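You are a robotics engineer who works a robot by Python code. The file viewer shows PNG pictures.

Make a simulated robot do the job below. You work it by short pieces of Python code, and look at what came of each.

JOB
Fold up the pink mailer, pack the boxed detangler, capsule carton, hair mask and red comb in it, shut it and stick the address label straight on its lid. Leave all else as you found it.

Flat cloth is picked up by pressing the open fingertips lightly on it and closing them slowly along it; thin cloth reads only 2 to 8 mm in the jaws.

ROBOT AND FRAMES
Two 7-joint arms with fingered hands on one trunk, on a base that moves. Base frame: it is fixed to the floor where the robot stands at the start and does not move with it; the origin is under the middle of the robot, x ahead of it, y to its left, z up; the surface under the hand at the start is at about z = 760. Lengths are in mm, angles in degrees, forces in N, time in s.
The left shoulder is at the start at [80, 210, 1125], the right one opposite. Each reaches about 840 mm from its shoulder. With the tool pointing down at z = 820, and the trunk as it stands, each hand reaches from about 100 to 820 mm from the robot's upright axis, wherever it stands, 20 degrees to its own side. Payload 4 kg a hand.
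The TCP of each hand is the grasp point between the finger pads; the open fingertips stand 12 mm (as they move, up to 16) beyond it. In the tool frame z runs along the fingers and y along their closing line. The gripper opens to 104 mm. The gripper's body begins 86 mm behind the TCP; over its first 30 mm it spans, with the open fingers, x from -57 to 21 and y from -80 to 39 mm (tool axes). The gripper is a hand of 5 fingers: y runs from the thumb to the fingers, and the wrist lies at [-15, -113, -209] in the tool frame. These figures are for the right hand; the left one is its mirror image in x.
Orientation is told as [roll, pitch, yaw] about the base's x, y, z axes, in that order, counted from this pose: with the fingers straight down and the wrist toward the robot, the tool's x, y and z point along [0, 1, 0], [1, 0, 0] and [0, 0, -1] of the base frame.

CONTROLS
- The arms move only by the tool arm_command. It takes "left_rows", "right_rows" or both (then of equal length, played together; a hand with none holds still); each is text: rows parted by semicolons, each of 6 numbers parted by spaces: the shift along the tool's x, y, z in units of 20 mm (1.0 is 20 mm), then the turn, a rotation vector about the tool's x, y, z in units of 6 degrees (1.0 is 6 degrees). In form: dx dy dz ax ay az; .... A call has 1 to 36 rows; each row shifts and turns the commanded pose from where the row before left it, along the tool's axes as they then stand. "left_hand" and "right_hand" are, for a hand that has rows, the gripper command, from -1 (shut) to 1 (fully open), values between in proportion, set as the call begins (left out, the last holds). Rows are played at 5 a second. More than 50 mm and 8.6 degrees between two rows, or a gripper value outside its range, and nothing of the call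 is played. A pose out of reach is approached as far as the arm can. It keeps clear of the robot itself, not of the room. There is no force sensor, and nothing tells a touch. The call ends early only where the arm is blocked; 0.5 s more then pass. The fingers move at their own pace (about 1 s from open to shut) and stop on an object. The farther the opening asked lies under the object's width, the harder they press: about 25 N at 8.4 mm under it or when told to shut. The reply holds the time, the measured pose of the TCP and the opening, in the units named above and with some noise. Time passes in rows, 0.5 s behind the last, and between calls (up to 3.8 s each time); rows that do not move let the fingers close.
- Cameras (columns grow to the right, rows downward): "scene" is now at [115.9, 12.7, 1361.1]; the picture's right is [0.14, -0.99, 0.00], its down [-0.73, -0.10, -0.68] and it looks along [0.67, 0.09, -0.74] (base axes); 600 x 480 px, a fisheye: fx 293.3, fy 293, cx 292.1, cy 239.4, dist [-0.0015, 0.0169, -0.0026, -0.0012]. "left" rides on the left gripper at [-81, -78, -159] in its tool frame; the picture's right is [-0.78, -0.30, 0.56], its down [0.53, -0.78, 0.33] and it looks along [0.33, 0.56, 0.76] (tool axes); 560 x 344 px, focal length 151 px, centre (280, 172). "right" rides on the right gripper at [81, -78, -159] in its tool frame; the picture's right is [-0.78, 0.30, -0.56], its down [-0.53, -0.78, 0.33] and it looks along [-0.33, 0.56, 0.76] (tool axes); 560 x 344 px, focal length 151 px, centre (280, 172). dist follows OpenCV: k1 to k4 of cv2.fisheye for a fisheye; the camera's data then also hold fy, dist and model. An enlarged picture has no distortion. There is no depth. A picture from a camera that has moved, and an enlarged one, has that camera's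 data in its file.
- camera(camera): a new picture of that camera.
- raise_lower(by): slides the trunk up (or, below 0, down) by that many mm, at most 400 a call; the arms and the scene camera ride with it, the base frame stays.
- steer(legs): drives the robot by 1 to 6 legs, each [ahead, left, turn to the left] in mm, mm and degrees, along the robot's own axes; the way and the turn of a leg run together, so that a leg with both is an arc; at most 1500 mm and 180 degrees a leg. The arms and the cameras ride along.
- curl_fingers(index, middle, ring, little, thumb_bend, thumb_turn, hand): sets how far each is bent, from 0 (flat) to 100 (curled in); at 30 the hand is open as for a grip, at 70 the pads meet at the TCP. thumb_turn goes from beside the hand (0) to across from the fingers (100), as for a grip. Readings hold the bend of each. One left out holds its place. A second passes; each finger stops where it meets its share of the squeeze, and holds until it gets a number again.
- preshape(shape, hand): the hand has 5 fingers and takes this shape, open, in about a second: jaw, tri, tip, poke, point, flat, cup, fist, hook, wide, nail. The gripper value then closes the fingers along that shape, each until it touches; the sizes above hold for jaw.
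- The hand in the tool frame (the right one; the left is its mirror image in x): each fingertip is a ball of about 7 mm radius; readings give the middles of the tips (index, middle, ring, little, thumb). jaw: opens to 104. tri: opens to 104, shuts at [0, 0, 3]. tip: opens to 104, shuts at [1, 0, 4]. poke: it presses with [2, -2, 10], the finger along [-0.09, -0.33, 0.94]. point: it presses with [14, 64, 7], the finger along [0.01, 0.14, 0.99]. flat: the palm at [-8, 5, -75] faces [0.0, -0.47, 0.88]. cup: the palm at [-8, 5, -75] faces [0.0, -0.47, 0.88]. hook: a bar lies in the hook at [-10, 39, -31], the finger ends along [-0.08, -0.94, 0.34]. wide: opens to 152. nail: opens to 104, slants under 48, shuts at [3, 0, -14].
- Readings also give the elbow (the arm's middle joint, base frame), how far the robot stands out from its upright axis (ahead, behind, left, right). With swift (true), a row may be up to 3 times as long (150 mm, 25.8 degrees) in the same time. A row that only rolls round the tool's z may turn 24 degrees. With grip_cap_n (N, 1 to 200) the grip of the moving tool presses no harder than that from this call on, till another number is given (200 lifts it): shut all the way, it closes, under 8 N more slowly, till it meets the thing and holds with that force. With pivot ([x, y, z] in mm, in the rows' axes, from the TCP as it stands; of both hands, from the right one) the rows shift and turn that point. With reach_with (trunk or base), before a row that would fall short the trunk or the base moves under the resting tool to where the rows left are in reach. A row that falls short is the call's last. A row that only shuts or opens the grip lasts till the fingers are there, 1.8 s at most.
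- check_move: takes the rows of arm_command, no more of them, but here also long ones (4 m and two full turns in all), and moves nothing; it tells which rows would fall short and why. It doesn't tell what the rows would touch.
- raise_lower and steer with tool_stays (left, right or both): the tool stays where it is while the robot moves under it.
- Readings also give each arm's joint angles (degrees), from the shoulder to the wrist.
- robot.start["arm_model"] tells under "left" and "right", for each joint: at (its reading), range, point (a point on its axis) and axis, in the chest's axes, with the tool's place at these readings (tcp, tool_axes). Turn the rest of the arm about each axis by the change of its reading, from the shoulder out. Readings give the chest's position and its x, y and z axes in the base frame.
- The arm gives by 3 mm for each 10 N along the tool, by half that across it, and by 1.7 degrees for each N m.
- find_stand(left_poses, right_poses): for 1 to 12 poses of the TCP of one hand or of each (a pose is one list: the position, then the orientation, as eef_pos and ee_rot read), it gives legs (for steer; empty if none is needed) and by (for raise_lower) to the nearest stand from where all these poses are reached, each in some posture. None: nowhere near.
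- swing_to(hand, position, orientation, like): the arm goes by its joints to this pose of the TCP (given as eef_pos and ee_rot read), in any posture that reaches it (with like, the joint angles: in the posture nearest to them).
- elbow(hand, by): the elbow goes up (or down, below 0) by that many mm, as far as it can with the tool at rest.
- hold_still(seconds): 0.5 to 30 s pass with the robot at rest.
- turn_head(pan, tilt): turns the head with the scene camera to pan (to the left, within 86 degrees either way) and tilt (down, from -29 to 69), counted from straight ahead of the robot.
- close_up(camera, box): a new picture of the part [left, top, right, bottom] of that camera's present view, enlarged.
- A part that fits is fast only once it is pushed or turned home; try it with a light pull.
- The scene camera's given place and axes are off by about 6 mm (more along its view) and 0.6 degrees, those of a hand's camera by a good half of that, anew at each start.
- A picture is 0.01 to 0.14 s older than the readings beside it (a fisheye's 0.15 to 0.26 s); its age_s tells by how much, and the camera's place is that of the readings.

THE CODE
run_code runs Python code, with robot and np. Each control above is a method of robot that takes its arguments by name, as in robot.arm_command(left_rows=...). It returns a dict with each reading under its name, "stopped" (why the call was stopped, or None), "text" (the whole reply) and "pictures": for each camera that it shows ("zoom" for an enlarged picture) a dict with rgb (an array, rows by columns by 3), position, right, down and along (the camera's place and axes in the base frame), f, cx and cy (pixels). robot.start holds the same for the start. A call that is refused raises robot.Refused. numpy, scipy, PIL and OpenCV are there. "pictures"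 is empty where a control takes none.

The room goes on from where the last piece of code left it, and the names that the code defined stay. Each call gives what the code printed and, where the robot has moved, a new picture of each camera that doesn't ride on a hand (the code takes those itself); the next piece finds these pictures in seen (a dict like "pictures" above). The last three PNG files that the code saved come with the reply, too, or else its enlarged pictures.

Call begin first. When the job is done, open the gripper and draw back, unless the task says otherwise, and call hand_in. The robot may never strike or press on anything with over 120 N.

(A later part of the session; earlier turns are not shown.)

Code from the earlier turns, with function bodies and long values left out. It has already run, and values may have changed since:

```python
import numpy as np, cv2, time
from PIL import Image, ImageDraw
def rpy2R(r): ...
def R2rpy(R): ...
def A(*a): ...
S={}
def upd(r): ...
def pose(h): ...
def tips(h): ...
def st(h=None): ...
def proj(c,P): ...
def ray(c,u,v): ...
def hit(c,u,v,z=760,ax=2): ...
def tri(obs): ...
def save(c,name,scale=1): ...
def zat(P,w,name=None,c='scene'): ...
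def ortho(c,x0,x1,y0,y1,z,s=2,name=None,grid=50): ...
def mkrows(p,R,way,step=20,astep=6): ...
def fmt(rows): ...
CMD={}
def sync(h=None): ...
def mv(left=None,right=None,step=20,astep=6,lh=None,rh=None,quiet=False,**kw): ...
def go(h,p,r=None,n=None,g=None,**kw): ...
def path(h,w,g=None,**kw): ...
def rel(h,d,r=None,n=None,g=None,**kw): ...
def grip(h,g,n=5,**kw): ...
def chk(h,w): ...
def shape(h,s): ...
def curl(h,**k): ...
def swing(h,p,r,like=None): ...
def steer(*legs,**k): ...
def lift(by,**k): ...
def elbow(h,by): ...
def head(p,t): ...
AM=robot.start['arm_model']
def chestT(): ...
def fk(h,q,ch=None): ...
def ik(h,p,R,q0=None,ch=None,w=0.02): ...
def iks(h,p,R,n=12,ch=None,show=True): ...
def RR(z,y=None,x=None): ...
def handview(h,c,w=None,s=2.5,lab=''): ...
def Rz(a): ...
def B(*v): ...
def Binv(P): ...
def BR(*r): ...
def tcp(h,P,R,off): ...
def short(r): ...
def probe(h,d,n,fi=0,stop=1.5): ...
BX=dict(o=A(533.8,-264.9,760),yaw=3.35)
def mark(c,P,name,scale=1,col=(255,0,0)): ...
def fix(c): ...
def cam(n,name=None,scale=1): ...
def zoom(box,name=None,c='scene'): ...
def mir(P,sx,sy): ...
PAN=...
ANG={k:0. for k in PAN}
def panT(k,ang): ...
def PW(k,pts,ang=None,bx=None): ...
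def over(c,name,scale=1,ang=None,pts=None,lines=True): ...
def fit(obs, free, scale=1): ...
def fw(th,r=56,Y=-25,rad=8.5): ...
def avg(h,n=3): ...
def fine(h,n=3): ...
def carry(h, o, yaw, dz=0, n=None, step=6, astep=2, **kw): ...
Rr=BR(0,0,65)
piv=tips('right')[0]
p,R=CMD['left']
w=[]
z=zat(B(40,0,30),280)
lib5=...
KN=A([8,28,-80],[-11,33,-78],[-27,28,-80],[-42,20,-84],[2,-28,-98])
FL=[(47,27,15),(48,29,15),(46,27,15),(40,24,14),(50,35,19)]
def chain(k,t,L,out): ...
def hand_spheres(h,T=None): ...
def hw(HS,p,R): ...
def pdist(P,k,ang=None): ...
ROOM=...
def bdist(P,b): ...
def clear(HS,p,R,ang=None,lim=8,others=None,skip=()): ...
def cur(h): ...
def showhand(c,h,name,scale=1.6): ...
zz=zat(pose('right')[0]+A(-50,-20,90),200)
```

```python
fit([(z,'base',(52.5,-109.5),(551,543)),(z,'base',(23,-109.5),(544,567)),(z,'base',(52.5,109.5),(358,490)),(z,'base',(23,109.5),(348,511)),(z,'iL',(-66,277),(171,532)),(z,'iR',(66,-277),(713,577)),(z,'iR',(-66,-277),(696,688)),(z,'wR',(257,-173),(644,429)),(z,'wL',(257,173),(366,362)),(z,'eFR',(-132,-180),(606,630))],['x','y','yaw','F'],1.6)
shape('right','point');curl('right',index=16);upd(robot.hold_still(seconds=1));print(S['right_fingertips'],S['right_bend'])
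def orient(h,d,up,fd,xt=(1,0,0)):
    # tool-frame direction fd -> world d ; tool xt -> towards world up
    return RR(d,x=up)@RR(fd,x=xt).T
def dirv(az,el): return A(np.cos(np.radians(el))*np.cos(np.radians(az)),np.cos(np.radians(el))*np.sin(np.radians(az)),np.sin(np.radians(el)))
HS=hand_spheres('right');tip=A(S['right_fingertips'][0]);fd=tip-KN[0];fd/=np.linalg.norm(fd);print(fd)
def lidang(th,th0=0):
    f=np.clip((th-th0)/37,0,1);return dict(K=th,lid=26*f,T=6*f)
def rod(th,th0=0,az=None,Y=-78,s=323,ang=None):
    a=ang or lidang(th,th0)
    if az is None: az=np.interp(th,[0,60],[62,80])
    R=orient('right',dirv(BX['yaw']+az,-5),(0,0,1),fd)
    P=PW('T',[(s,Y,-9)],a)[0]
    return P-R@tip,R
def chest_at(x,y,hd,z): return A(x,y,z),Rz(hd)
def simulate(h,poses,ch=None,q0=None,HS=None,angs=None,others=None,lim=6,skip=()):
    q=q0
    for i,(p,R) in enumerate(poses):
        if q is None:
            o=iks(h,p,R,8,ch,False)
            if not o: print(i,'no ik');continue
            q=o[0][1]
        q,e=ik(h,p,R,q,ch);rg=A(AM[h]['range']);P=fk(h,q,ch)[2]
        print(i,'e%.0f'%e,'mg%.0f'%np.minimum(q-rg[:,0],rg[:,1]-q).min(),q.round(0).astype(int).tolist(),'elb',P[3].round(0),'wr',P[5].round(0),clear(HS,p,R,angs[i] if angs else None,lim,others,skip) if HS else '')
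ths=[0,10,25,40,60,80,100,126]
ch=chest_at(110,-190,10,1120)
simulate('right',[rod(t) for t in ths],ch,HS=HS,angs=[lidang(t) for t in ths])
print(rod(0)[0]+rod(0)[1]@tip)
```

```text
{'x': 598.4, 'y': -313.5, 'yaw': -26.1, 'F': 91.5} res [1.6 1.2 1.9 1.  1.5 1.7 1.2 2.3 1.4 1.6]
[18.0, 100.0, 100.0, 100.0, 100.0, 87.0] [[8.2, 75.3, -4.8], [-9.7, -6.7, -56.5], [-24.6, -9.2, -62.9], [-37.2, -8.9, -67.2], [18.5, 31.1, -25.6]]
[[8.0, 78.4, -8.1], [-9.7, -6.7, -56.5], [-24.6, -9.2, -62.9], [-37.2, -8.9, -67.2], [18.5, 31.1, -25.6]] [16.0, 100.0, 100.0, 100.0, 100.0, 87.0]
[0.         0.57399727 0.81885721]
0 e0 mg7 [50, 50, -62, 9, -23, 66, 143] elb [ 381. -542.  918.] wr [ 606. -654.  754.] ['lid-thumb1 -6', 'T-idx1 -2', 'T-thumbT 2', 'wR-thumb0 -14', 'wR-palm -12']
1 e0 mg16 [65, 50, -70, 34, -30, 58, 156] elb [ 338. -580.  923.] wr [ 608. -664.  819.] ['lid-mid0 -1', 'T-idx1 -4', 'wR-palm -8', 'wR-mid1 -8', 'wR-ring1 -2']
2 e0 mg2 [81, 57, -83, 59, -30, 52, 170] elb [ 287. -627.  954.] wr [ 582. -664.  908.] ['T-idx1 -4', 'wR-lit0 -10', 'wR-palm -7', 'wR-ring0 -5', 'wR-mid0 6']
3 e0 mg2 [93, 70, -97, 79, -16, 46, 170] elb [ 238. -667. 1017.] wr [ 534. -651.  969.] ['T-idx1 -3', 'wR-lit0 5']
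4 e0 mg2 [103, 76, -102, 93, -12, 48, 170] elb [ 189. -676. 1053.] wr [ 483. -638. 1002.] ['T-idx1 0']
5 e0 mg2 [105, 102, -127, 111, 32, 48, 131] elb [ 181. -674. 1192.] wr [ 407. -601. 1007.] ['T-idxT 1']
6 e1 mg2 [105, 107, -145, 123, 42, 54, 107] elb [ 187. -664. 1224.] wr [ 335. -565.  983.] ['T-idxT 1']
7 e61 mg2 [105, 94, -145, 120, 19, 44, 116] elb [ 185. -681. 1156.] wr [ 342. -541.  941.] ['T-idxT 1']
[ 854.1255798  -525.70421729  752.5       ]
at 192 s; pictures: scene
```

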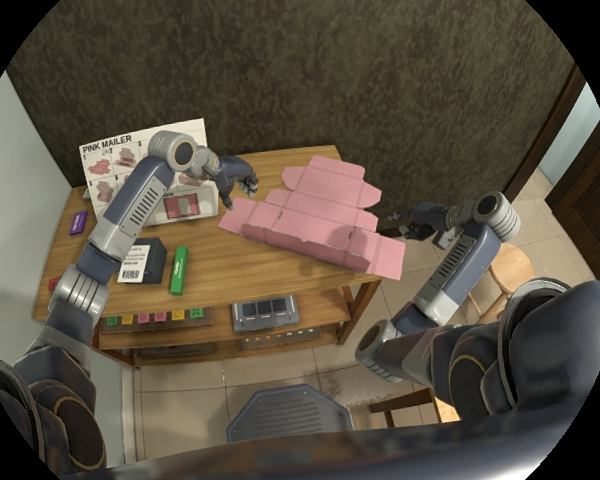

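```python
def fR(h,fd,az,el,roll):
    # roll 0: palm down; +90: thumb side up
    d=dirv(az,el);left=np.cross([0,0,1],d);left/=np.linalg.norm(left);up=np.cross(d,left)
    if h=='right': x=left*np.cos(np.radians(roll))+up*np.sin(np.radians(roll))
    else: x=left*np.cos(np.radians(roll))-up*np.sin(np.radians(roll))
    return RR(d,x=x)@RR(fd,x=(1,0,0)).T
def rod(th,az,el,roll,th0=0,Y=-78,s=323,ang=None):
    a=ang or lidang(th,th0);R=fR('right',fd,BX['yaw']+az,el,roll)
    return PW('T',[(s,Y,-9)],a)[0]-R@tip,R
ch=chest_at(120,-190,10,1080)
for cfg in [(62,15,0),(62,15,20),(55,20,0),(70,15,30)]:
    print(cfg)
    par=[(t,np.interp(t,[0,60,126],[cfg[0],78,80]),np.interp(t,[0,60,100,126],[cfg[1],5,-15,-25]),np.interp(t,[0,60,126],[cfg[2],30,20])) for t in ths]
    simulate('right',[rod(*p) for p in par],ch,HS=HS,angs=[lidang(t) for t in ths],q0=[30,40,-20,30,0,0,40])
```

```text
(62, 15, 0)
0 e58 mg2 [47, 49, -46, 4, -20, 72, 46] elb [ 399. -525.  873.] wr [ 613. -647.  700.] ['T-idx1 0']
1 e30 mg2 [48, 54, -50, 4, -20, 78, 57] elb [ 409. -540.  893.] wr [ 631. -673.  739.] ['T-idx1 -2']
2 e0 mg29 [63, 52, -58, 31, -26, 73, 79] elb [ 360. -578.  888.] wr [ 627. -691.  810.] ['lid-thumbT 3', 'T-idx1 -6', 'wR-palm 2', 'wR-thumbT 3']
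3 e0 mg24 [83, 49, -69, 64, -32, 63, 102] elb [ 280. -603.  879.] wr [ 573. -672.  881.] ['lid-thumbT 2', 'T-idx1 -6', 'T-thumbT 4', 'wR-thumb0 -3', 'wR-midT 1']
4 e0 mg8 [99, 52, -80, 85, -34, 60, 122] elb [ 216. -619.  893.] wr [ 512. -652.  930.] ['T-idx1 -3', 'wR-ring1 -8', 'wR-mid0 -4', 'wR-lit1 -2']
5 e0 mg2 [105, 31, -58, 106, -70, 80, 148] elb [ 204. -526.  816.] wr [ 435. -624.  982.] ['T-idx1 -0', 'wR-lit0 2', 'wR-ring0 5']
6 e0 mg2 [105, 16, -42, 122, -81, 104, 155] elb [ 214. -451.  787.] wr [ 366. -591. 1006.] ['T-idxT 1']
7 e55 mg2 [105, 14, -48, 131, -91, 113, 157] elb [ 213. -445.  786.] wr [ 362. -543. 1028.] ['T-idxT 1']
(62, 15, 20)
0 e52 mg2 [46, 48, -46, 4, -20, 73, 64] elb [ 397. -522.  869.] wr [ 608. -640.  690.] ['T-idx1 0']
1 e25 mg2 [48, 53, -49, 4, -20, 79, 73] elb [ 408. -538.  889.] wr [ 628. -668.  731.] ['T-idx1 -2']
2 e0 mg33 [64, 50, -57, 35, -28, 71, 92] elb [ 350. -576.  880.] wr [ 621. -684.  809.] ['lid-thumbT -3', 'T-idx1 -5', 'T-thumbT 2', 'wR-thumbT -3', 'wR-palm -2']
3 e0 mg24 [83, 48, -67, 65, -35, 63, 110] elb [ 277. -597.  872.] wr [ 569. -668.  881.] ['lid-thumbT 5', 'T-idx1 -5', 'wR-midT -4', 'wR-thumb0 2']
4 e0 mg8 [99, 49, -76, 85, -39, 62, 125] elb [ 219. -608.  879.] wr [ 512. -652.  930.] ['T-idx1 -3', 'wR-ring1 -8', 'wR-mid0 -4', 'wR-lit1 -2']
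5 e0 mg2 [105, 31, -58, 106, -70, 80, 148] elb [ 204. -526.  816.] wr [ 435. -624.  982.] ['T-idx1 -0', 'wR-lit0 2', 'wR-ring0 5']
6 e0 mg2 [105, 16, -42, 122, -81, 104, 155] elb [ 214. -451.  787.] wr [ 366. -591. 1006.] ['T-idxT 1']
7 e55 mg2 [105, 14, -48, 131, -91, 113, 157] elb [ 213. -445.  786.] wr [ 362. -543. 1028.] ['T-idxT 1']
(55, 20, 0)
0 e55 mg2 [44, 46, -40, 4, -15, 72, 40] elb [ 397. -511.  862.] wr [ 608. -623.  680.] ['T-idxT 1']
1 e25 mg2 [46, 51, -45, 4, -17, 77, 52] elb [ 407. -529.  882.] wr [ 627. -653.  719.] ['T-idx1 -2']
2 e0 mg33 [64, 48, -55, 35, -25, 69, 77] elb [ 347. -568.  871.] wr [ 619. -674.  797.] ['lid-thumbT 3', 'T-idx1 -6', 'wR-palm -6', 'wR-thumbT 4']
3 e0 mg23 [84, 47, -68, 66, -33, 60, 101] elb [ 274. -594.  869.] wr [ 567. -663.  874.] ['lid-thumbT 2', 'T-idx1 -6', 'T-thumbT 4', 'wR-thumb0 -1', 'wR-midT -1']
4 e0 mg8 [99, 52, -80, 85, -34, 60, 122] elb [ 216. -618.  891.] wr [ 512. -652.  930.] ['T-idx1 -3', 'wR-ring1 -8', 'wR-mid0 -4', 'wR-lit1 -2']
5 e0 mg2 [105, 31, -58, 106, -70, 80, 148] elb [ 204. -526.  816.] wr [ 435. -624.  982.] ['T-idx1 -0', 'wR-lit0 2', 'wR-ring0 5']
6 e0 mg2 [105, 16, -42, 122, -81, 104, 155] elb [ 214. -451.  787.] wr [ 366. -591. 1006.] ['T-idxT 1']
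7 e55 mg2 [105, 14, -48, 131, -91, 113, 157] elb [ 213. -445.  786.] wr [ 362. -543. 1028.] ['T-idxT 1']
(70, 15, 30)
0 e65 mg2 [48, 49, -50, 4, -22, 76, 78] elb [ 397. -530.  875.] wr [ 609. -653.  700.] ['T-idx1 1']
1 e37 mg2 [48, 54, -53, 4, -21, 81, 84] elb [ 408. -543.  895.] wr [ 630. -676.  741.] ['T-idx1 -1']
2 e0 mg25 [61, 54, -58, 27, -26, 79, 97] elb [ 370. -578.  895.] wr [ 633. -695.  809.] ['lid-thumbT -5', 'T-idx1 -3', 'T-thumbT 2', 'wR-thumbT -5', 'wR-palm 5']
3 e0 mg25 [82, 49, -67, 63, -34, 66, 113] elb [ 285. -601.  878.] wr [ 576. -675.  881.] ['lid-thumbT 5', 'T-idx1 -4', 'wR-midT -3', 'wR-thumb0 1']
4 e0 mg9 [98, 49, -76, 85, -39, 62, 125] elb [ 220. -606.  877.] wr [ 512. -652.  930.] ['T-idx1 -3', 'wR-ring1 -8', 'wR-mid0 -4', 'wR-lit1 -2']
5 e0 mg2 [105, 31, -58, 106, -70, 80, 148] elb [ 204. -526.  816.] wr [ 435. -624.  982.] ['T-idx1 -0', 'wR-lit0 2', 'wR-ring0 5']
6 e0 mg2 [105, 16, -42, 122, -81, 104, 155] elb [ 214. -451.  787.] wr [ 366. -591. 1006.] ['T-idxT 1']
7 e55 mg2 [105, 14, -48, 131, -91, 113, 157] elb [ 213. -445.  786.] wr [ 362. -543. 1028.] ['T-idxT 1']
at 192 s; pictures: none, as the robot has not moved
```

```python
def arm_spheres(h,q,ch=None):
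    P=fk(h,q,ch)[2];o=[];l=[]
    for s in np.linspace(0.3,1,5): o.append(np.r_[P[1]+(P[3]-P[1])*s,58]);l.append('upper')
    for s in np.linspace(0.2,1,6): o.append(np.r_[P[3]+(P[5]-P[3])*s,52]);l.append('fore')
    return np.array(o),np.array(l)
def simulate(h,poses,ch=None,q0=None,HS=None,angs=None,others=None,lim=6,skip=()):
    q=q0
    for i,(p,R) in enumerate(poses):
        if np.size(R)==3: R=rpy2R(R)
        if q is None:
            o=iks(h,p,R,8,ch,False)
            if not o: print(i,'no ik');continue
            q=o[0][1]
        q,e=ik(h,p,R,q,ch);rg=A(AM[h]['range']);P=fk(h,q,ch)[2];a=angs[i] if angs else None
        print(i,'e%.0f'%e,'mg%.0f'%np.minimum(q-rg[:,0],rg[:,1]-q).min(),q.round(0).astype(int).tolist(),'elb',P[3].round(0),'wr',P[5].round(0),clear(HS,p,R,a,lim,others,skip) if HS else '',clear(arm_spheres(h,q,ch),np.zeros(3),np.eye(3),a,20,others))
ths=[0,10,25,40,60,80]
for ch in [chest_at(110,-190,3.4,1150),chest_at(110,-190,12,1150)]:
  for cfg in [(72,-25,0),(72,-25,30),(65,-30,0)]:
    print(cfg)
    par=[(t,np.interp(t,[0,40,80],[cfg[0],85,85]),np.interp(t,[0,40,80],[cfg[1],-15,-10]),np.interp(t,[0,80],[cfg[2],30]),0,-84,332) for t in ths]
    simulate('right',[rod(*p) for p in par],ch,HS=HS,angs=[lidang(t) for t in ths],q0=[30,40,-20,30,0,0,40])
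```

```text
(72, -25, 0)
0 e56 mg2 [39, 60, -68, 4, -39, 58, 65] elb [ 398. -561.  996.] wr [ 637. -686.  862.] ['T-idx1 -9'] []
1 e41 mg2 [40, 65, -71, 4, -36, 66, 73] elb [ 404. -573. 1019.] wr [ 649. -708.  907.] ['T-idx1 -9'] []
2 e9 mg2 [42, 71, -72, 4, -35, 82, 83] elb [ 408. -587. 1047.] wr [ 655. -736.  963.] ['T-idx1 -7'] []
3 e0 mg38 [62, 68, -76, 40, -36, 77, 100] elb [ 329. -642. 1035.] wr [ 616. -725. 1003.] ['T-idx1 -2'] []
4 e0 mg26 [81, 65, -83, 72, -37, 66, 116] elb [ 237. -665. 1021.] wr [ 537. -687. 1024.] ['T-idx1 0'] []
5 e0 mg7 [100, 62, -93, 94, -38, 59, 124] elb [ 152. -657. 1008.] wr [ 452. -645. 1015.] ['T-idxT 1'] []
(72, -25, 30)
0 e42 mg2 [40, 59, -68, 4, -39, 59, 95] elb [ 394. -561.  991.] wr [ 630. -686.  852.] ['T-idx1 -9', 'wR-thumb0 5'] []
1 e29 mg2 [41, 64, -70, 4, -38, 68, 99] elb [ 402. -573. 1014.] wr [ 644. -709.  899.] ['T-idx1 -8', 'wR-thumb1 6'] []
2 e0 mg5 [44, 70, -70, 7, -38, 82, 104] elb [ 401. -591. 1040.] wr [ 651. -735.  957.] ['T-idx1 -6'] []
3 e0 mg40 [64, 66, -74, 45, -40, 75, 117] elb [ 315. -643. 1024.] wr [ 606. -719. 1002.] ['T-idx1 -1'] []
4 e0 mg25 [82, 62, -79, 73, -43, 67, 126] elb [ 233. -657. 1004.] wr [ 532. -683. 1023.] ['T-idx1 1'] []
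5 e0 mg7 [100, 56, -88, 94, -46, 63, 129] elb [ 154. -640.  980.] wr [ 452. -645. 1015.] ['T-idxT 1'] []
(65, -30, 0)
0 e31 mg2 [38, 61, -68, 4, -42, 55, 72] elb [ 402. -560.  999.] wr [ 643. -683.  869.] ['T-idx1 -8'] []
1 e23 mg2 [40, 66, -70, 4, -40, 64, 77] elb [ 407. -573. 1022.] wr [ 653. -707.  914.] ['T-idx1 -8'] []
2 e0 mg4 [43, 71, -69, 6, -39, 80, 85] elb [ 405. -590. 1046.] wr [ 656. -736.  968.] ['T-idx1 -7'] []
3 e0 mg38 [61, 67, -73, 40, -40, 77, 101] elb [ 329. -639. 1029.] wr [ 616. -725. 1003.] ['T-idx1 -2'] []
4 e0 mg26 [81, 63, -79, 72, -41, 67, 118] elb [ 238. -659. 1009.] wr [ 537. -687. 1024.] ['T-idx1 0'] []
5 e0 mg7 [100, 58, -90, 94, -42, 61, 127] elb [ 152. -648.  993.] wr [ 452. -645. 1015.] ['T-idxT 1'] []
(72, -25, 0)
0 e46 mg2 [51, 60, -68, 4, -40, 62, 65] elb [ 417. -556.  994.] wr [ 648. -694.  859.] ['T-idx1 -9'] []
1 e32 mg2 [52, 65, -71, 4, -38, 71, 72] elb [ 423. -568. 1017.] wr [ 659. -716.  904.] ['T-idx1 -9'] []
2 e0 mg2 [54, 71, -70, 4, -38, 86, 82] elb [ 426. -582. 1045.] wr [ 665. -744.  959.] ['T-idx1 -7'] []
3 e0 mg31 [76, 67, -75, 45, -39, 78, 101] elb [ 330. -635. 1026.] wr [ 616. -725. 1003.] ['T-idx1 -2'] []
4 e0 mg11 [96, 63, -82, 75, -40, 70, 117] elb [ 239. -647. 1011.] wr [ 537. -687. 1024.] ['T-idx1 0'] []
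5 e0 mg2 [105, 32, -59, 96, -71, 89, 142] elb [ 205. -528.  889.] wr [ 452. -645. 1015.] ['T-idxT 1'] []
(72, -25, 30)
0 e33 mg2 [52, 59, -68, 4, -41, 63, 94] elb [ 413. -555.  988.] wr [ 640. -694.  848.] ['T-idx1 -9', 'wR-thumb0 5'] []
1 e21 mg2 [53, 64, -69, 4, -40, 72, 97] elb [ 420. -568. 1012.] wr [ 653. -717.  895.] ['T-idx1 -8', 'wR-thumb1 6'] []
2 e0 mg18 [62, 67, -71, 20, -41, 79, 107] elb [ 390. -603. 1027.] wr [ 651. -735.  957.] ['T-idx1 -6'] []
3 e0 mg28 [79, 65, -74, 50, -42, 77, 118] elb [ 317. -635. 1017.] wr [ 606. -719. 1002.] ['T-idx1 -1'] []
4 e0 mg11 [96, 60, -79, 77, -44, 71, 127] elb [ 235. -639.  997.] wr [ 532. -683. 1023.] ['T-idx1 1'] []
5 e0 mg2 [105, 32, -59, 96, -71, 89, 142] elb [ 205. -528.  889.] wr [ 452. -645. 1015.] ['T-idxT 1'] []
(65, -30, 0)
0 e21 mg2 [51, 61, -68, 4, -43, 59, 70] elb [ 420. -556.  997.] wr [ 653. -692.  865.] ['T-idx1 -8'] []
1 e13 mg2 [52, 66, -69, 4, -42, 69, 76] elb [ 425. -568. 1020.] wr [ 663. -716.  910.] ['T-idx1 -8'] []
2 e0 mg18 [62, 68, -70, 20, -42, 78, 88] elb [ 394. -603. 1032.] wr [ 656. -736.  968.] ['T-idx1 -7'] []
3 e0 mg31 [76, 66, -73, 45, -41, 79, 102] elb [ 331. -633. 1022.] wr [ 616. -725. 1003.] ['T-idx1 -2'] []
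4 e0 mg12 [95, 62, -79, 75, -42, 71, 118] elb [ 240. -643. 1003.] wr [ 537. -687. 1024.] ['T-idx1 0'] []
5 e0 mg2 [105, 32, -59, 96, -71, 89, 142] elb [ 205. -528.  889.] wr [ 452. -645. 1015.] ['T-idxT 1'] []
at 192 s; pictures: none, as the robot has not moved
```

```python
def lidang(th,th0=0):
    f=np.clip((th-th0)/37,0,1);return dict(K=th,lid=20*f,wR=np.interp(th,[0,40,80],[22,22,13])*f)
def rod(th,az,el,roll,th0=0,Y=-135,s=234):
    a=lidang(th,th0);R=fR('right',fd,BX['yaw']+az,el,roll)
    return PW('wR',[(s,Y,-9)],a)[0]-R@tip,R
ths=[0,10,25,40,60,80,100,126]
def par(t): return (t,np.interp(t,[0,40,80,126],[75,88,88,80]),np.interp(t,[0,30,80,126],[-22,-15,-15,-35]),np.interp(t,[0,80,126],[0,30,10]),0,np.interp(t,[0,80,126],[-138,-130,-120]))
for ch in [chest_at(90,-190,3.4,1120),chest_at(60,-190,3.4,1150)]:
    simulate('right',[rod(*par(t)) for t in ths],ch,HS=HS,angs=[lidang(t) for t in ths],q0=[30,40,-20,30,0,0,40])
ch=chest_at(90,-190,3.4,1120)
HJ=hand_spheres('left',A([[-6,59,3],[11,59,4],[27,60,0],[43,57,-19],[0,-60,2]]))
simulate('left',[(B(-25,15,10),BR(0,-1.5,-80))]*3+[(B(0,240,10),BR(0,-1.5,0)),(B(0,225,10),BR(0,-1.5,-20))],ch,q0=[0,36,-42,59,47,-58,-41],HS=HJ,angs=[lidang(t) for t in (60,70,80,126,126)])
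```

```text
0 e17 mg2 [47, 60, -66, 4, -43, 76, 63] elb [ 353. -585.  963.] wr [ 572. -742.  828.] ['wR-idx1 -9'] []
1 e14 mg2 [47, 63, -67, 4, -42, 81, 68] elb [ 357. -591.  976.] wr [ 579. -753.  853.] ['wR-idx1 -8'] []
2 e3 mg2 [48, 66, -67, 4, -41, 90, 75] elb [ 360. -598.  989.] wr [ 585. -766.  881.] ['wR-idx0 -5'] []
3 e0 mg25 [60, 64, -70, 27, -42, 88, 90] elb [ 311. -628.  980.] wr [ 572. -761.  912.] ['wR-idxT 1'] []
4 e0 mg32 [75, 60, -75, 53, -45, 80, 107] elb [ 241. -646.  964.] wr [ 527. -736.  936.] ['wR-thumbT -0', 'wR-idxT 1'] []
5 e0 mg19 [88, 57, -82, 71, -47, 76, 120] elb [ 182. -646.  953.] wr [ 476. -709.  946.] ['wR-thumbT -0', 'wR-idxT 1'] []
6 e0 mg6 [101, 58, -88, 91, -57, 69, 122] elb [ 126. -644.  958.] wr [ 425. -671.  979.] ['wR-thumbT -5', 'wR-idxT 1'] []
7 e0 mg2 [105, 85, -115, 108, -39, 40, 105] elb [ 102. -686. 1102.] wr [ 374. -617.  996.] ['wR-thumb2 -1', 'wR-idxT 1'] []
0 e40 mg2 [44, 58, -67, 4, -40, 68, 61] elb [ 328. -575.  986.] wr [ 551. -718.  844.] ['wR-idx1 -9'] []
1 e37 mg2 [45, 61, -70, 4, -38, 73, 66] elb [ 332. -582.  999.] wr [ 558. -730.  868.] ['wR-idx1 -8'] []
2 e24 mg2 [46, 64, -71, 4, -36, 83, 74] elb [ 334. -590. 1013.] wr [ 563. -746.  895.] ['wR-idx0 -5'] []
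3 e5 mg2 [46, 66, -72, 4, -36, 93, 80] elb [ 336. -595. 1023.] wr [ 566. -756.  915.] ['wR-idxT 1'] []
4 e0 mg34 [67, 61, -78, 40, -39, 81, 99] elb [ 250. -638. 1002.] wr [ 527. -736.  936.] ['wR-thumbT -0', 'wR-idxT 1'] []
5 e0 mg26 [81, 58, -85, 61, -42, 74, 113] elb [ 185. -648.  990.] wr [ 476. -709.  946.] ['wR-thumbT -0', 'wR-idxT 1'] []
6 e0 mg12 [95, 59, -92, 83, -52, 64, 116] elb [ 125. -654.  997.] wr [ 425. -671.  979.] ['wR-thumbT -5', 'wR-idxT 1'] []
7 e0 mg2 [105, 63, -103, 101, -67, 53, 119] elb [  77. -656. 1017.] wr [ 374. -617.  996.] ['wR-thumb2 -1', 'wR-idxT 1'] []
0 e0 mg33 [-12, 55, -38, 46, 67, -82, -72] elb [392.   0. 937.] wr [ 630. -179.  976.] ['base-thumbT -4', 'base-midT -2', 'base-idxT -1', 'base-ringT 2', 'table-thumbT -2', 'table-midT 1', 'table-idxT 2', 'table-ringT 5'] []
1 e0 mg33 [-12, 55, -38, 46, 67, -82, -72] elb [392.   0. 937.] wr [ 630. -179.  976.] ['base-thumbT -4', 'base-midT -2', 'base-idxT -1', 'base-ringT 2', 'table-thumbT -2', 'table-midT 1', 'table-idxT 2', 'table-ringT 5'] []
2 e0 mg33 [-12, 55, -38, 46, 67, -82, -72] elb [392.   0. 937.] wr [ 630. -179.  976.] ['base-thumbT -4', 'base-midT -2', 'base-idxT -1', 'base-ringT 2', 'table-thumbT -2', 'table-midT 1', 'table-idxT 2', 'table-ringT 5'] []
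3 e0 mg48 [4, 40, -24, 68, 23, -67, -10] elb [332.  53. 880.] wr [604. -32. 976.] ['iL-thumbT -4', 'iL-midT -2', 'iL-idxT -1', 'iL-ringT 2', 'table-thumbT -2', 'table-midT 1', 'table-idxT 2', 'table-ringT 5', 'card-palm 2'] []
4 e0 mg45 [4, 44, -24, 62, 38, -70, -34] elb [347.  57. 892.] wr [626. -15. 976.] ['oL-idxT 0', 'tL-idxT -1', 'iL-thumbT -4', 'iL-midT -2', 'iL-idxT -0', 'iL-ringT 2', 'table-thumbT -2', 'table-midT 1', 'table-idxT 2', 'table-ringT 5', 'card-palm 6'] []
at 192 s; pictures: none, as the robot has not moved
```

```python
mv(left=[(A(500,-200,1020),rpy2R([0,0,-60]))],right=[(A(430,-560,1030),rpy2R([0,-20,30]))],step=30,lh=1)
steer([100,-10,0])
lift(-115)
def par(t): return (t,np.interp(t,[0,40,80,126],[68,80,86,80]),np.interp(t,[0,30,80,126],[-22,-15,-15,-35]),np.interp(t,[0,80,126],[0,10,0]),0,np.interp(t,[0,80,126],[-140,-136,-130]))
simulate('right',[rod(*par(t)) for t in ths],None,HS=HS,angs=[lidang(t) for t in ths],q0=[30,40,-20,30,0,0,40])
c=head(-25,50)
```

```text
left [500.2, -198.1, 1021.7] [0.0, 0.1, -59.8] err [0.2 1.9 1.7] aerr [0.1 0.1 0.2] gap 97.2
right [430.6, -558.0, 1031.0] [0.1, -19.8, 30.1] err [0.6 2.  1. ] aerr [-0.   0.2  0.1] gap 36.4
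left [602.7, -202.6, 1022.4] [-0.2, 0.1, -59.6] gap 97.2 q [15.2, 64.2, -57.4, 87.5, 62.9, -80.9, -5.8] elb [415.1, 120.2, 1080.5]
right [535.1, -561.4, 1031.5] [-0.1, -20.0, 30.3] gap 36.4 q [44.3, 32.0, 16.9, 106.1, 55.9, -116.1, -50.3] elb [308.2, -483.6, 960.9]
t 195.1 stopped None base [102.2, -191.6, 3.5] chest [104.2, -195.0, 1224.6]
left [604.2, -202.4, 907.7] [-0.2, 0.1, -59.6] gap 97.2 q [15.2, 64.2, -57.5, 87.3, 62.9, -80.8, -5.8] elb [413.6, 122.1, 969.5]
right [533.2, -562.7, 917.0] [0.1, -20.1, 30.2] gap 36.4 q [44.3, 32.1, 16.9, 106.0, 55.9, -116.0, -50.3] elb [307.6, -486.9, 843.8]
t 197.2 stopped None base [102.2, -191.6, 3.5] chest [102.4, -194.8, 1110.1]
0 e0 mg21 [59, 56, -72, 23, -43, 67, 71] elb [ 316. -612.  934.] wr [ 561. -740.  817.] ['wR-idx1 -9'] []
1 e0 mg24 [61, 58, -72, 26, -42, 70, 74] elb [ 314. -621.  945.] wr [ 567. -749.  845.] ['wR-idx1 -8'] []
2 e0 mg34 [66, 59, -73, 36, -42, 73, 81] elb [ 292. -636.  951.] wr [ 560. -754.  882.] ['wR-idx1 -8'] []
3 e0 mg33 [74, 60, -76, 49, -43, 75, 88] elb [ 262. -649.  955.] wr [ 543. -748.  915.] ['wR-idx1 -0'] []
4 e0 mg24 [83, 60, -79, 62, -44, 74, 96] elb [ 223. -657.  955.] wr [ 513. -734.  940.] ['wR-idxT 1', 'wR-thumbT 5'] []
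5 e0 mg16 [91, 58, -83, 74, -45, 74, 101] elb [ 184. -655.  950.] wr [ 478. -716.  948.] ['wR-idxT 1', 'wR-thumbT 3'] []
6 e0 mg3 [104, 61, -89, 93, -54, 68, 107] elb [ 128. -655.  962.] wr [ 427. -680.  982.] ['wR-idxT 1', 'wR-thumbT 2'] []
7 e0 mg2 [105, 93, -119, 110, -26, 39, 85] elb [ 117. -690. 1135.] wr [ 376. -628.  997.] ['wR-idxT 1', 'wR-thumbT 2'] []
at 199 s; pictures: scene
```

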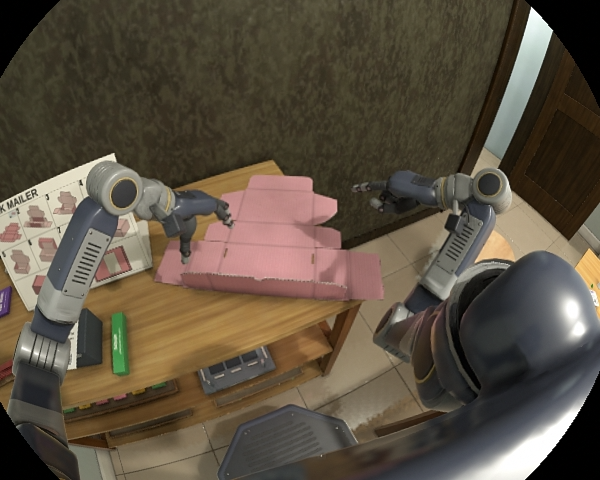

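```python
p0,Rr=rod(*par(0));out=-dirv(BX['yaw']+68,0)
pa=p0+out*65+A(0,0,120)
swing('right',pa,Rr,like=[65,65,-70,50,-40,60,70])
Rl=BR(0,-1.5,-80)
path('left',[(B(-20,10,130),Rl),(B(-20,10,30),Rl)])
fine('left')
go('left',B(-20,10,7.5),Rl,step=8);print(tips('left').round(1),S['left_bend'])
z=zat(B(80,0,30),300);over(z,'a.png',1.6,pts=np.r_[tips('left'),tips('right')]);st()
```

```text
right [658.5, -633.5, 822.4] [0.4, -33.0, 41.7] gap 36.4 q [80.4, 65.0, -81.3, 49.9, -42.3, 66.8, 88.1] elb [234.9, -667.3, 979.2]
t 207.8 stopped None base [102.2, -191.6, 3.5] chest [105.6, -194.7, 1109.5]
left [584.3, -296.3, 788.7] [0.0, -1.4, -106.1] err [-0.5 -0.6 -1.3] aerr [ 0.1 -0.   0. ] gap 97.2
left [584.8, -296.4, 788.5] [0.0, -1.4, -106.1] err [-0.  -0.7 -1.5] aerr [ 0.1 -0.   0. ] gap 97.2
left [585.6, -296.1, 771.8] [0.4, -1.9, -106.2] err [ 0.8 -0.4  4.3] aerr [-0.5 -0.3 -0.1] gap 95.8
[[ 562.6 -349.5  770.7]
 [ 580.3 -355.5  769.6]
 [ 595.6 -362.1  773. ]
 [ 611.5 -361.7  793.6]
 [ 601.4 -237.   768.6]] [31.0, 30.0, 30.0, 31.0, 34.0, 97.0]
left [585.6, -296.1, 771.8] [0.4, -1.9, -106.2] gap 95.8 q [-5.4, 60.0, -57.6, 51.3, 82.3, -75.5, -67.0] elb [422.6, 28.9, 945.6]
right [657.3, -633.2, 823.1] [0.3, -33.2, 41.8] gap 36.4 q [80.3, 65.0, -81.3, 49.9, -42.3, 66.8, 88.0] elb [234.9, -667.3, 979.2]
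t 214.9 stopped None base [102.1, -191.6, 3.5] chest [104.0, -195.8, 1110.7]
at 215 s; pictures: scene, a.png
```

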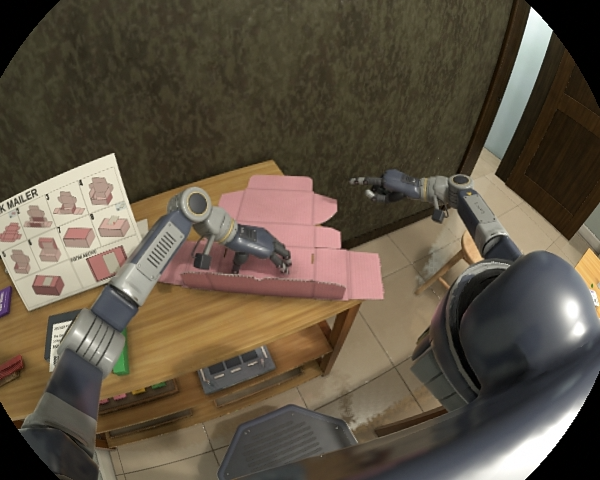

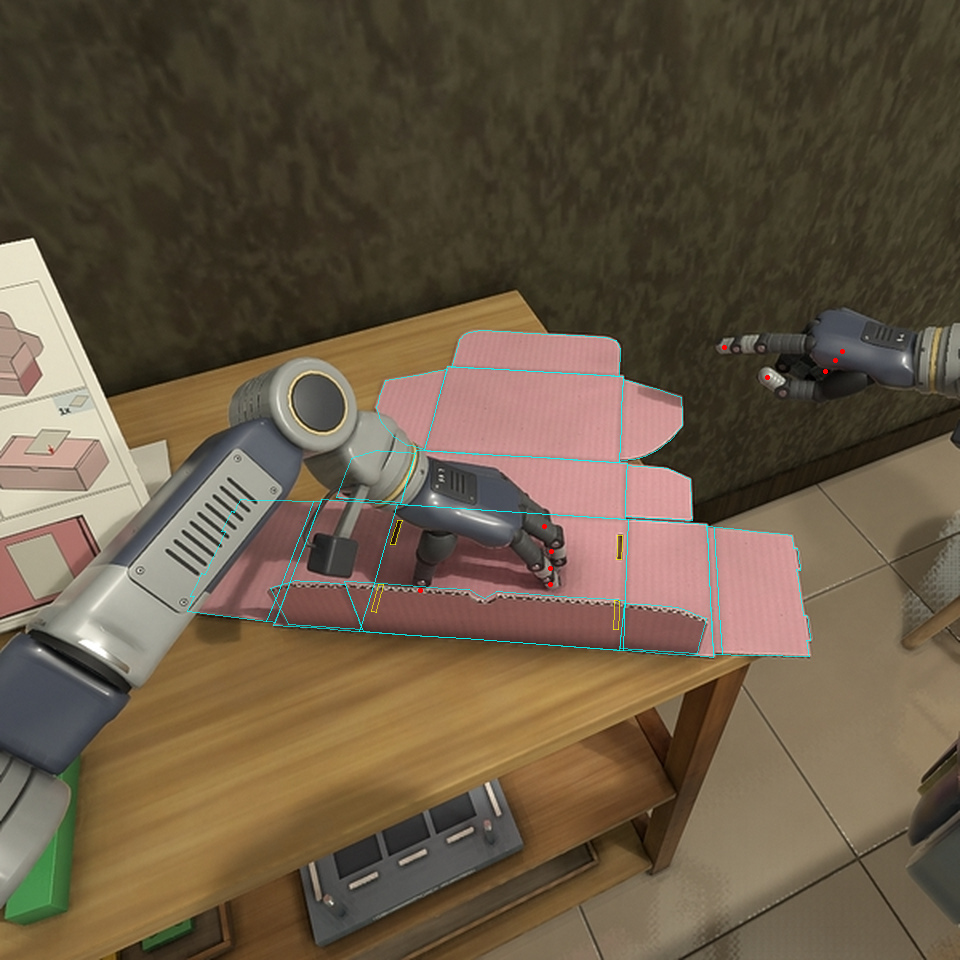

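```python
w=[(p0+out*65+A(0,0,-16),Rr),(p0+A(0,0,-16),Rr)]+[(*rod(*par(t)),1) for t in range(0,41,4)]
r=chk('right',[x[:2] for x in w])
if 'every row' in r['text']:
    path('right',w,step=15)
ANG.update(lidang(40))
z=zat(B(80,0,60),300);over(z,'a.png',1.6,pts=np.r_[tips('left'),tips('right')]);over(cam('left'),'b.png',2);st()
```

```text
every row is in reach
right fingertips at the last pose, as now bent (base frame): [[690.0, -512.0, 886.0], [644.0, -599.0, 868.0], [653.0, -613.0, 870.0], [661.0, -622.0, 872.0], [652.0, -543.0, 870.0]]
right [657.3, -557.9, 829.1] [6.1, -39.7, 48.3] err [-2.   0.9  0.1] aerr [-0.1 -0.1 -0.4] gap 39.8
left [587.4, -297.6, 772.1] [0.3, -1.7, -106.1] gap 92.0 q [-5.4, 60.1, -57.7, 51.3, 82.1, -75.6, -66.7] elb [425.3, 32.6, 952.5]
right [657.3, -557.9, 829.1] [6.1, -39.7, 48.3] gap 39.8 q [75.8, 61.2, -79.4, 50.7, -39.6, 73.0, 87.6] elb [254.5, -654.7, 964.2]
t 221.0 stopped None base [102.2, -191.6, 3.5] chest [104.5, -195.9, 1110.6]
at 222 s; pictures: scene, a.png, b.png
```

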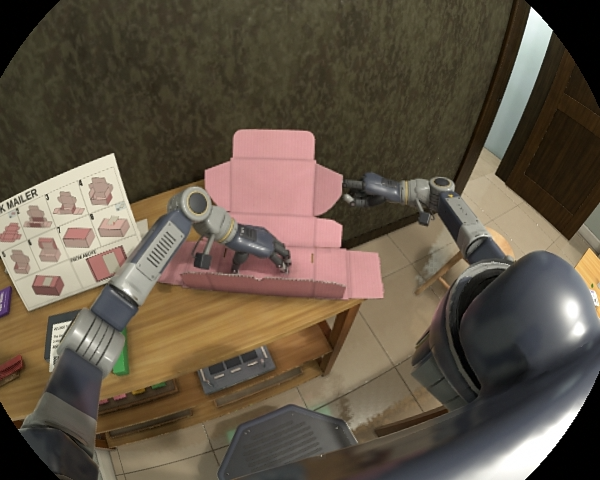

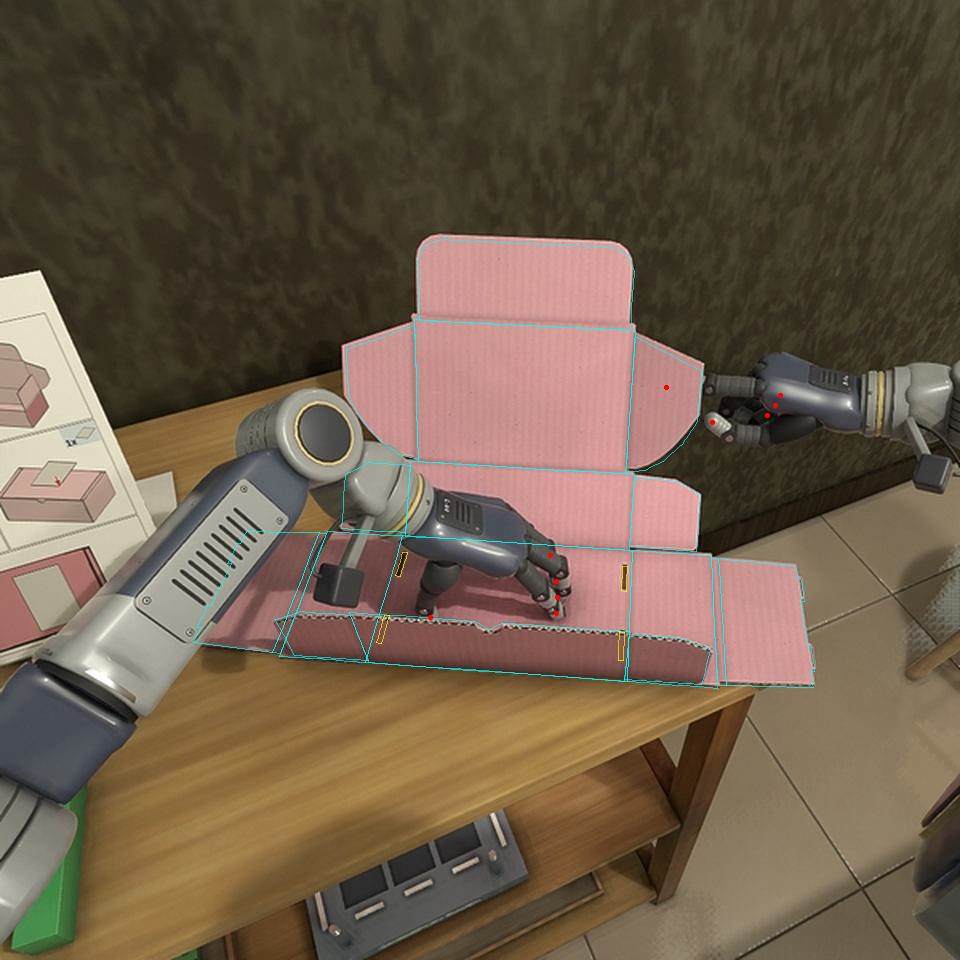

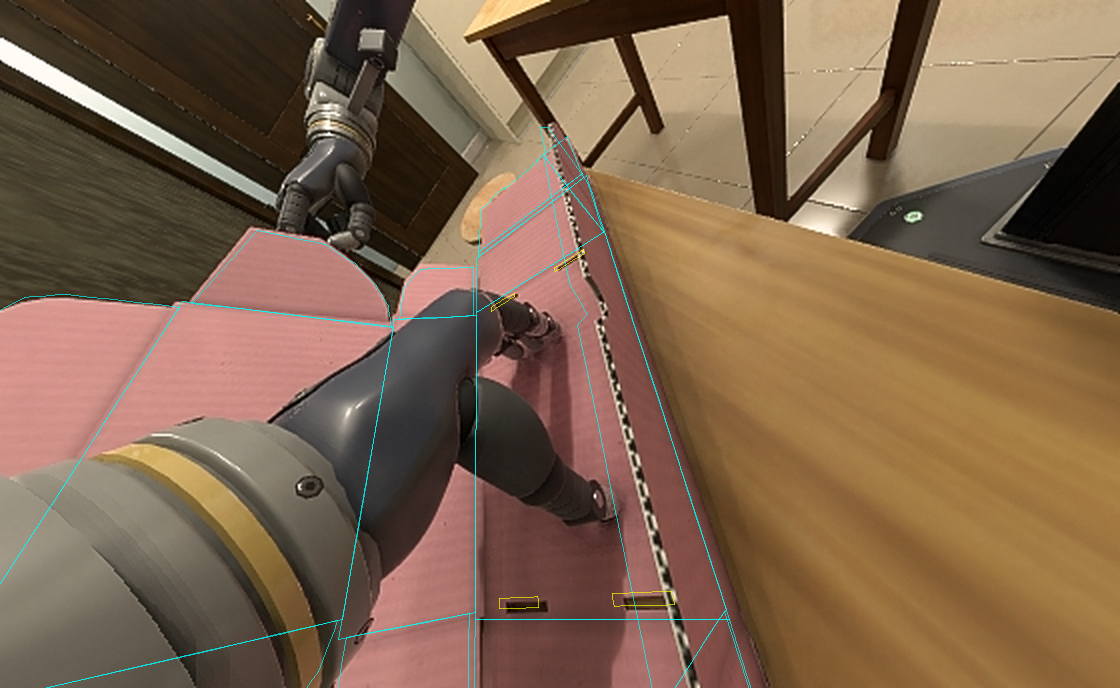

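```python
HL=hand_spheres('left')
for t in (75,80,85,90): print(t,[x for x in clear(HL,*CMD['left'],lidang(t),25) if not x.startswith(('base','table','F-'))])
path('right',[(*rod(*par(t)),1) for t in range(44,81,4)])
ANG.update(lidang(80))
z=zat(B(80,0,80),300);over(z,'a.png',1.6,pts=np.r_[tips('left'),tips('right')])
def par2(t,th0): q=list(par(t));q[4]=th0;return q
path('right',[(*rod(*par2(t,43)),1) for t in range(76,33,-4)])
ANG.update(lidang(43,43))
z=zat(B(80,0,80),300);over(z,'b.png',1.6,pts=np.r_[tips('left'),tips('right')])
```

```text
75 []
80 []
85 ['lid-wrist 21', 'T-wrist 20', 'wL-wrist 21']
90 ['lid-wrist 4', 'T-wrist 2', 'wL-wrist 4']
right [571.8, -512.6, 863.2] [12.3, -39.1, 49.3] err [-0.9  1.9 -0.3] aerr [-0.1 -0.1 -0.2] gap 36.2
right [692.7, -572.9, 791.7] [5.6, -39.9, 48.2] err [-0.9  1.8 -0.2] aerr [ 0.1 -0.1  0.3] gap 33.6
at 231 s; pictures: scene, a.png, b.png
```

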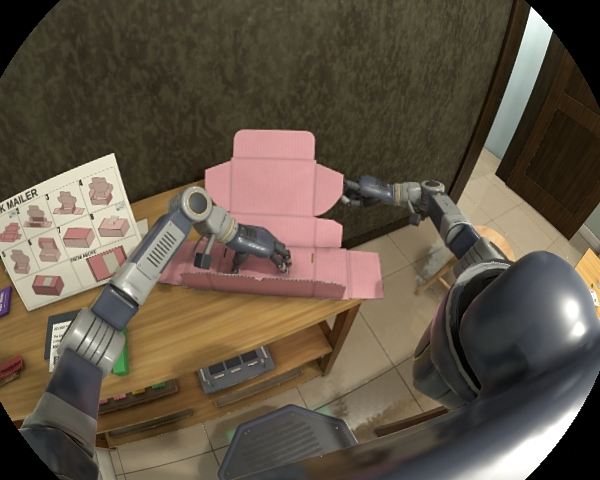

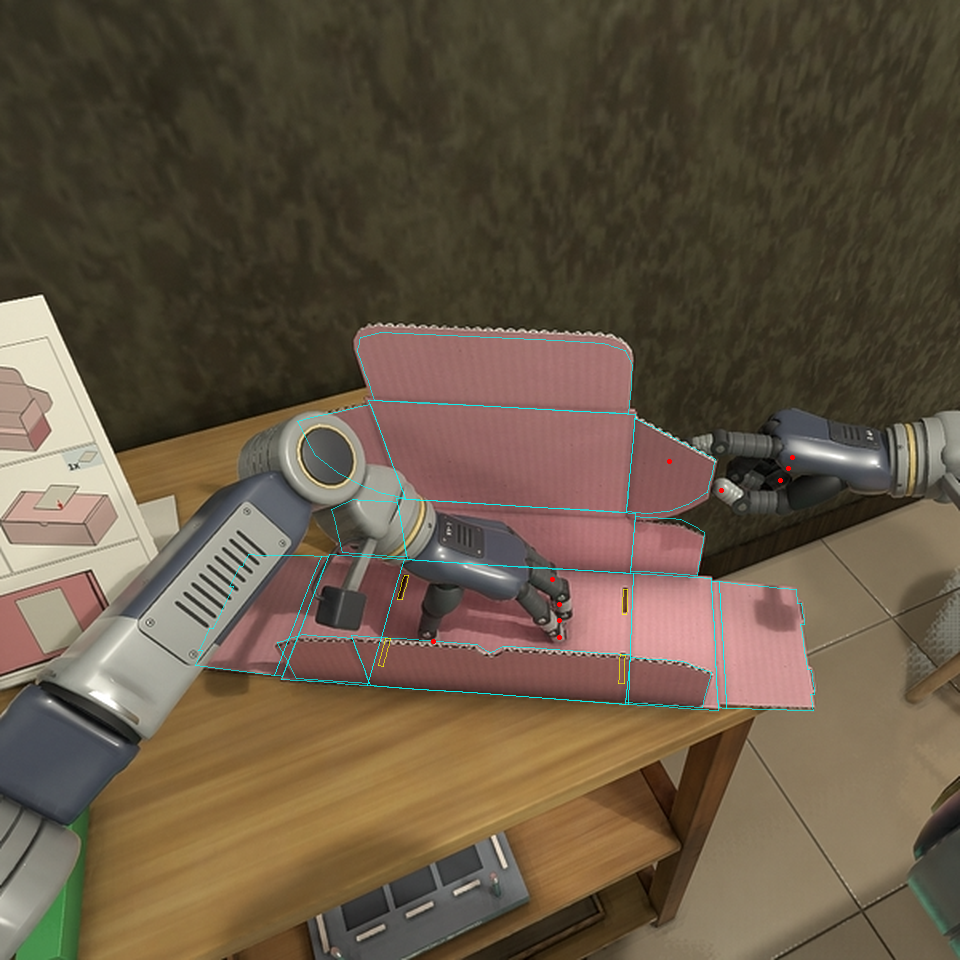

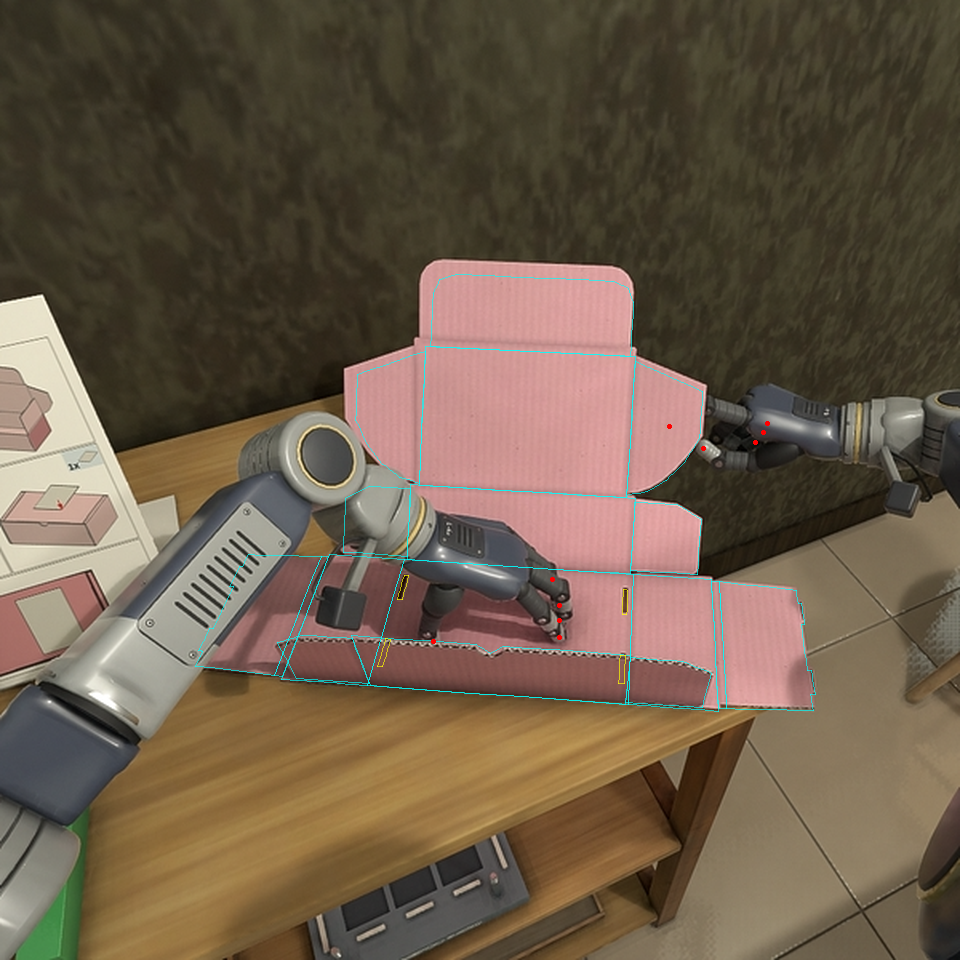

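```python
path('left',[(B(-20,10,130),None),(B(-60,190,150),BR(0,0,-60))],step=25)
fine('left')
cl=cam('left');over(cl,'b.png',2)
z=zat(B(80,0,80),300);over(z,'a.png',1.6,pts=np.r_[tips('left'),tips('right')])
```

```text
left [628.8, -118.5, 907.7] [0.1, -0.2, -86.2] err [ 0.7 -2.  -2.3] aerr [-0.2 -0.1 -0.1] gap 99.8
left [628.0, -115.1, 909.5] [0.1, -0.1, -86.3] err [-0.1  1.4 -0.5] aerr [-0.1 -0.1 -0.2] gap 99.8
at 238 s; pictures: scene, b.png, a.png
```

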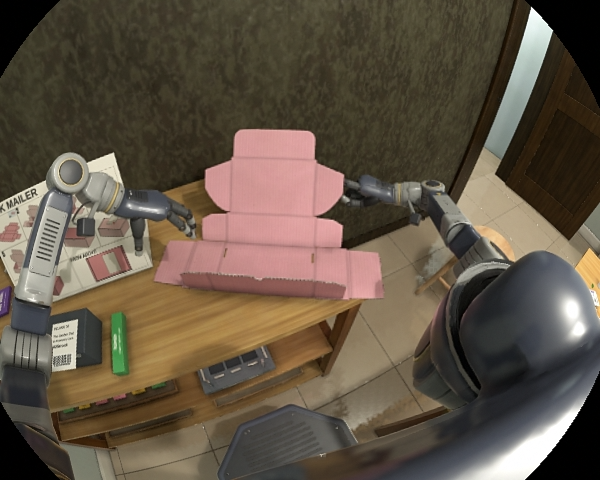

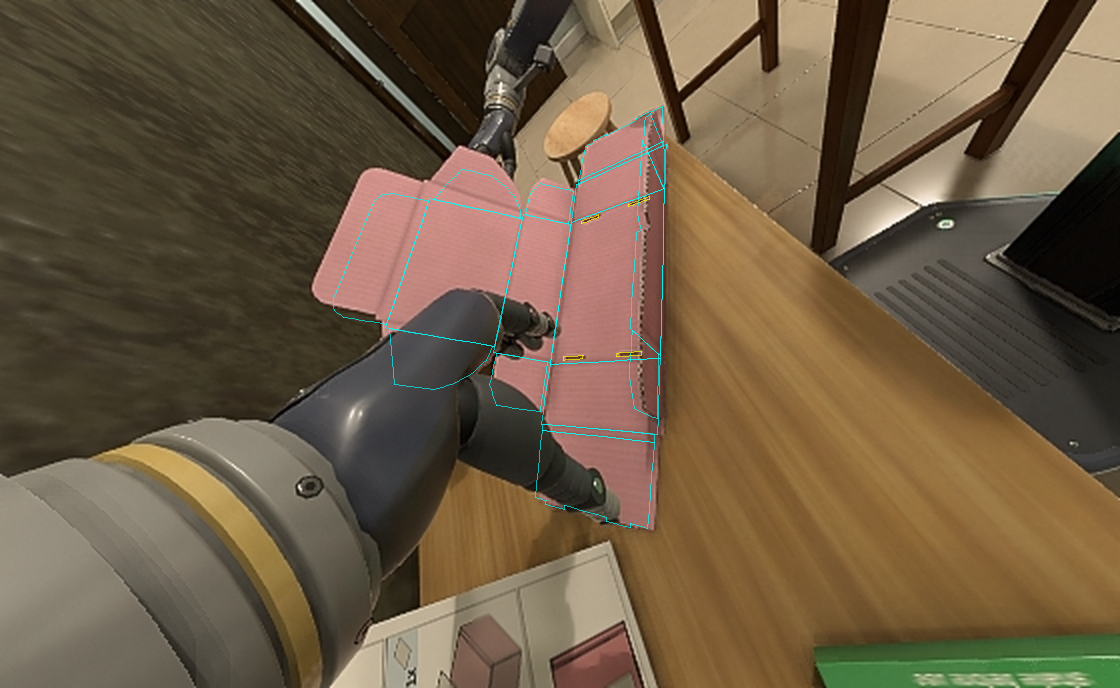

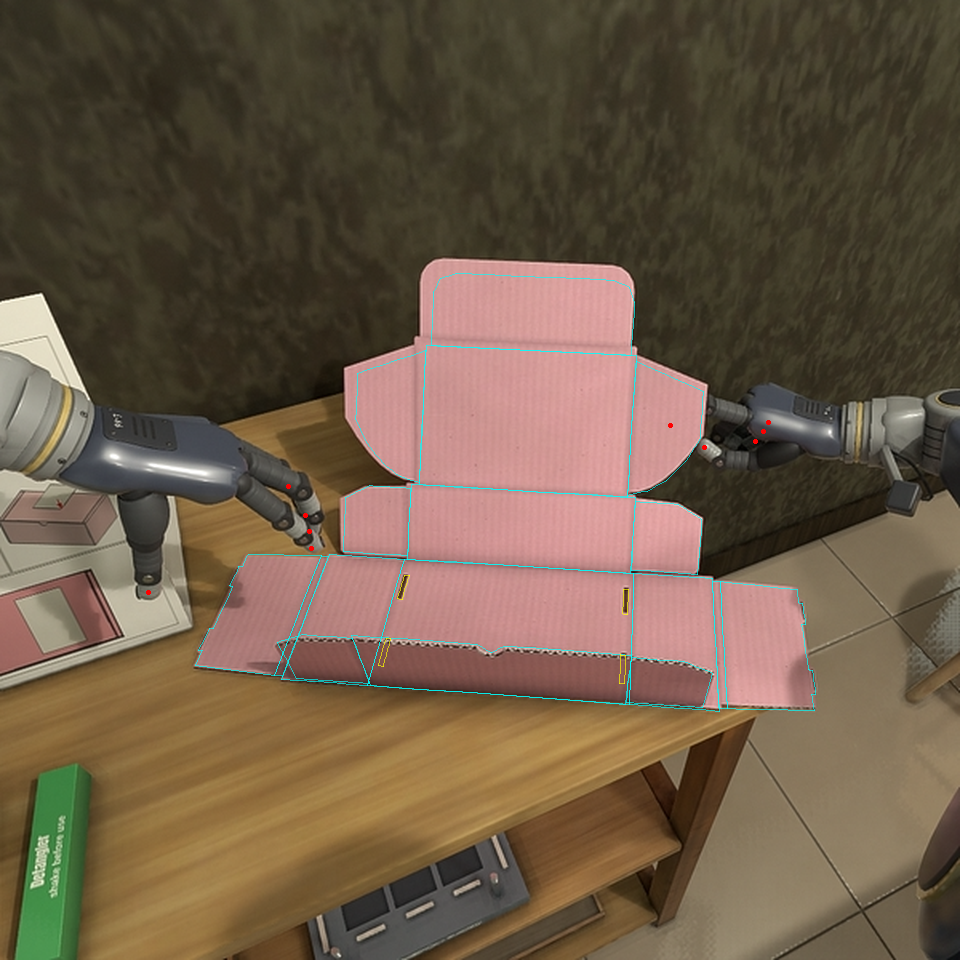

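```python
fit([(z,'lid',(288,105),(414,338)),(z,'lid',(288,-105),(637,347)),(z,'wL',(257,173),(345,368)),(z,'wR',(257,-173),(707,385)),(z,'K',(149,113.5),(409,482)),(z,'K',(149,-113.5),(636,495)),(z,'eKL',(131.5,180),(341,497)),(z,'eKR',(131.5,-180),(703,517)),(z,'T',(360,78),(443,259)),(z,'T',(360,-78),(612,264)),
 (cl,'lid',(288,-105),(424,182),2),(cl,'wR',(257,-173),(458,146),2),(cl,'eKR',(131.5,-180),(540,178),2),(cl,'T',(360,-78),(362,172),2),(cl,'T',(360,78),(312,290),2)],['K','lid','T','wR','wL'],1.6)
```

```text
{'K': 51.7, 'lid': 0.2, 'T': 3.5, 'wR': 12.2, 'wL': 8.2} res [ 3.6  3.8  1.6  3.   2.9  3.1  1.8  2.9  2.6  4.   2.3  2.2  3.   4.6
 11. ]
at 238 s; pictures: none, as the robot has not moved
```

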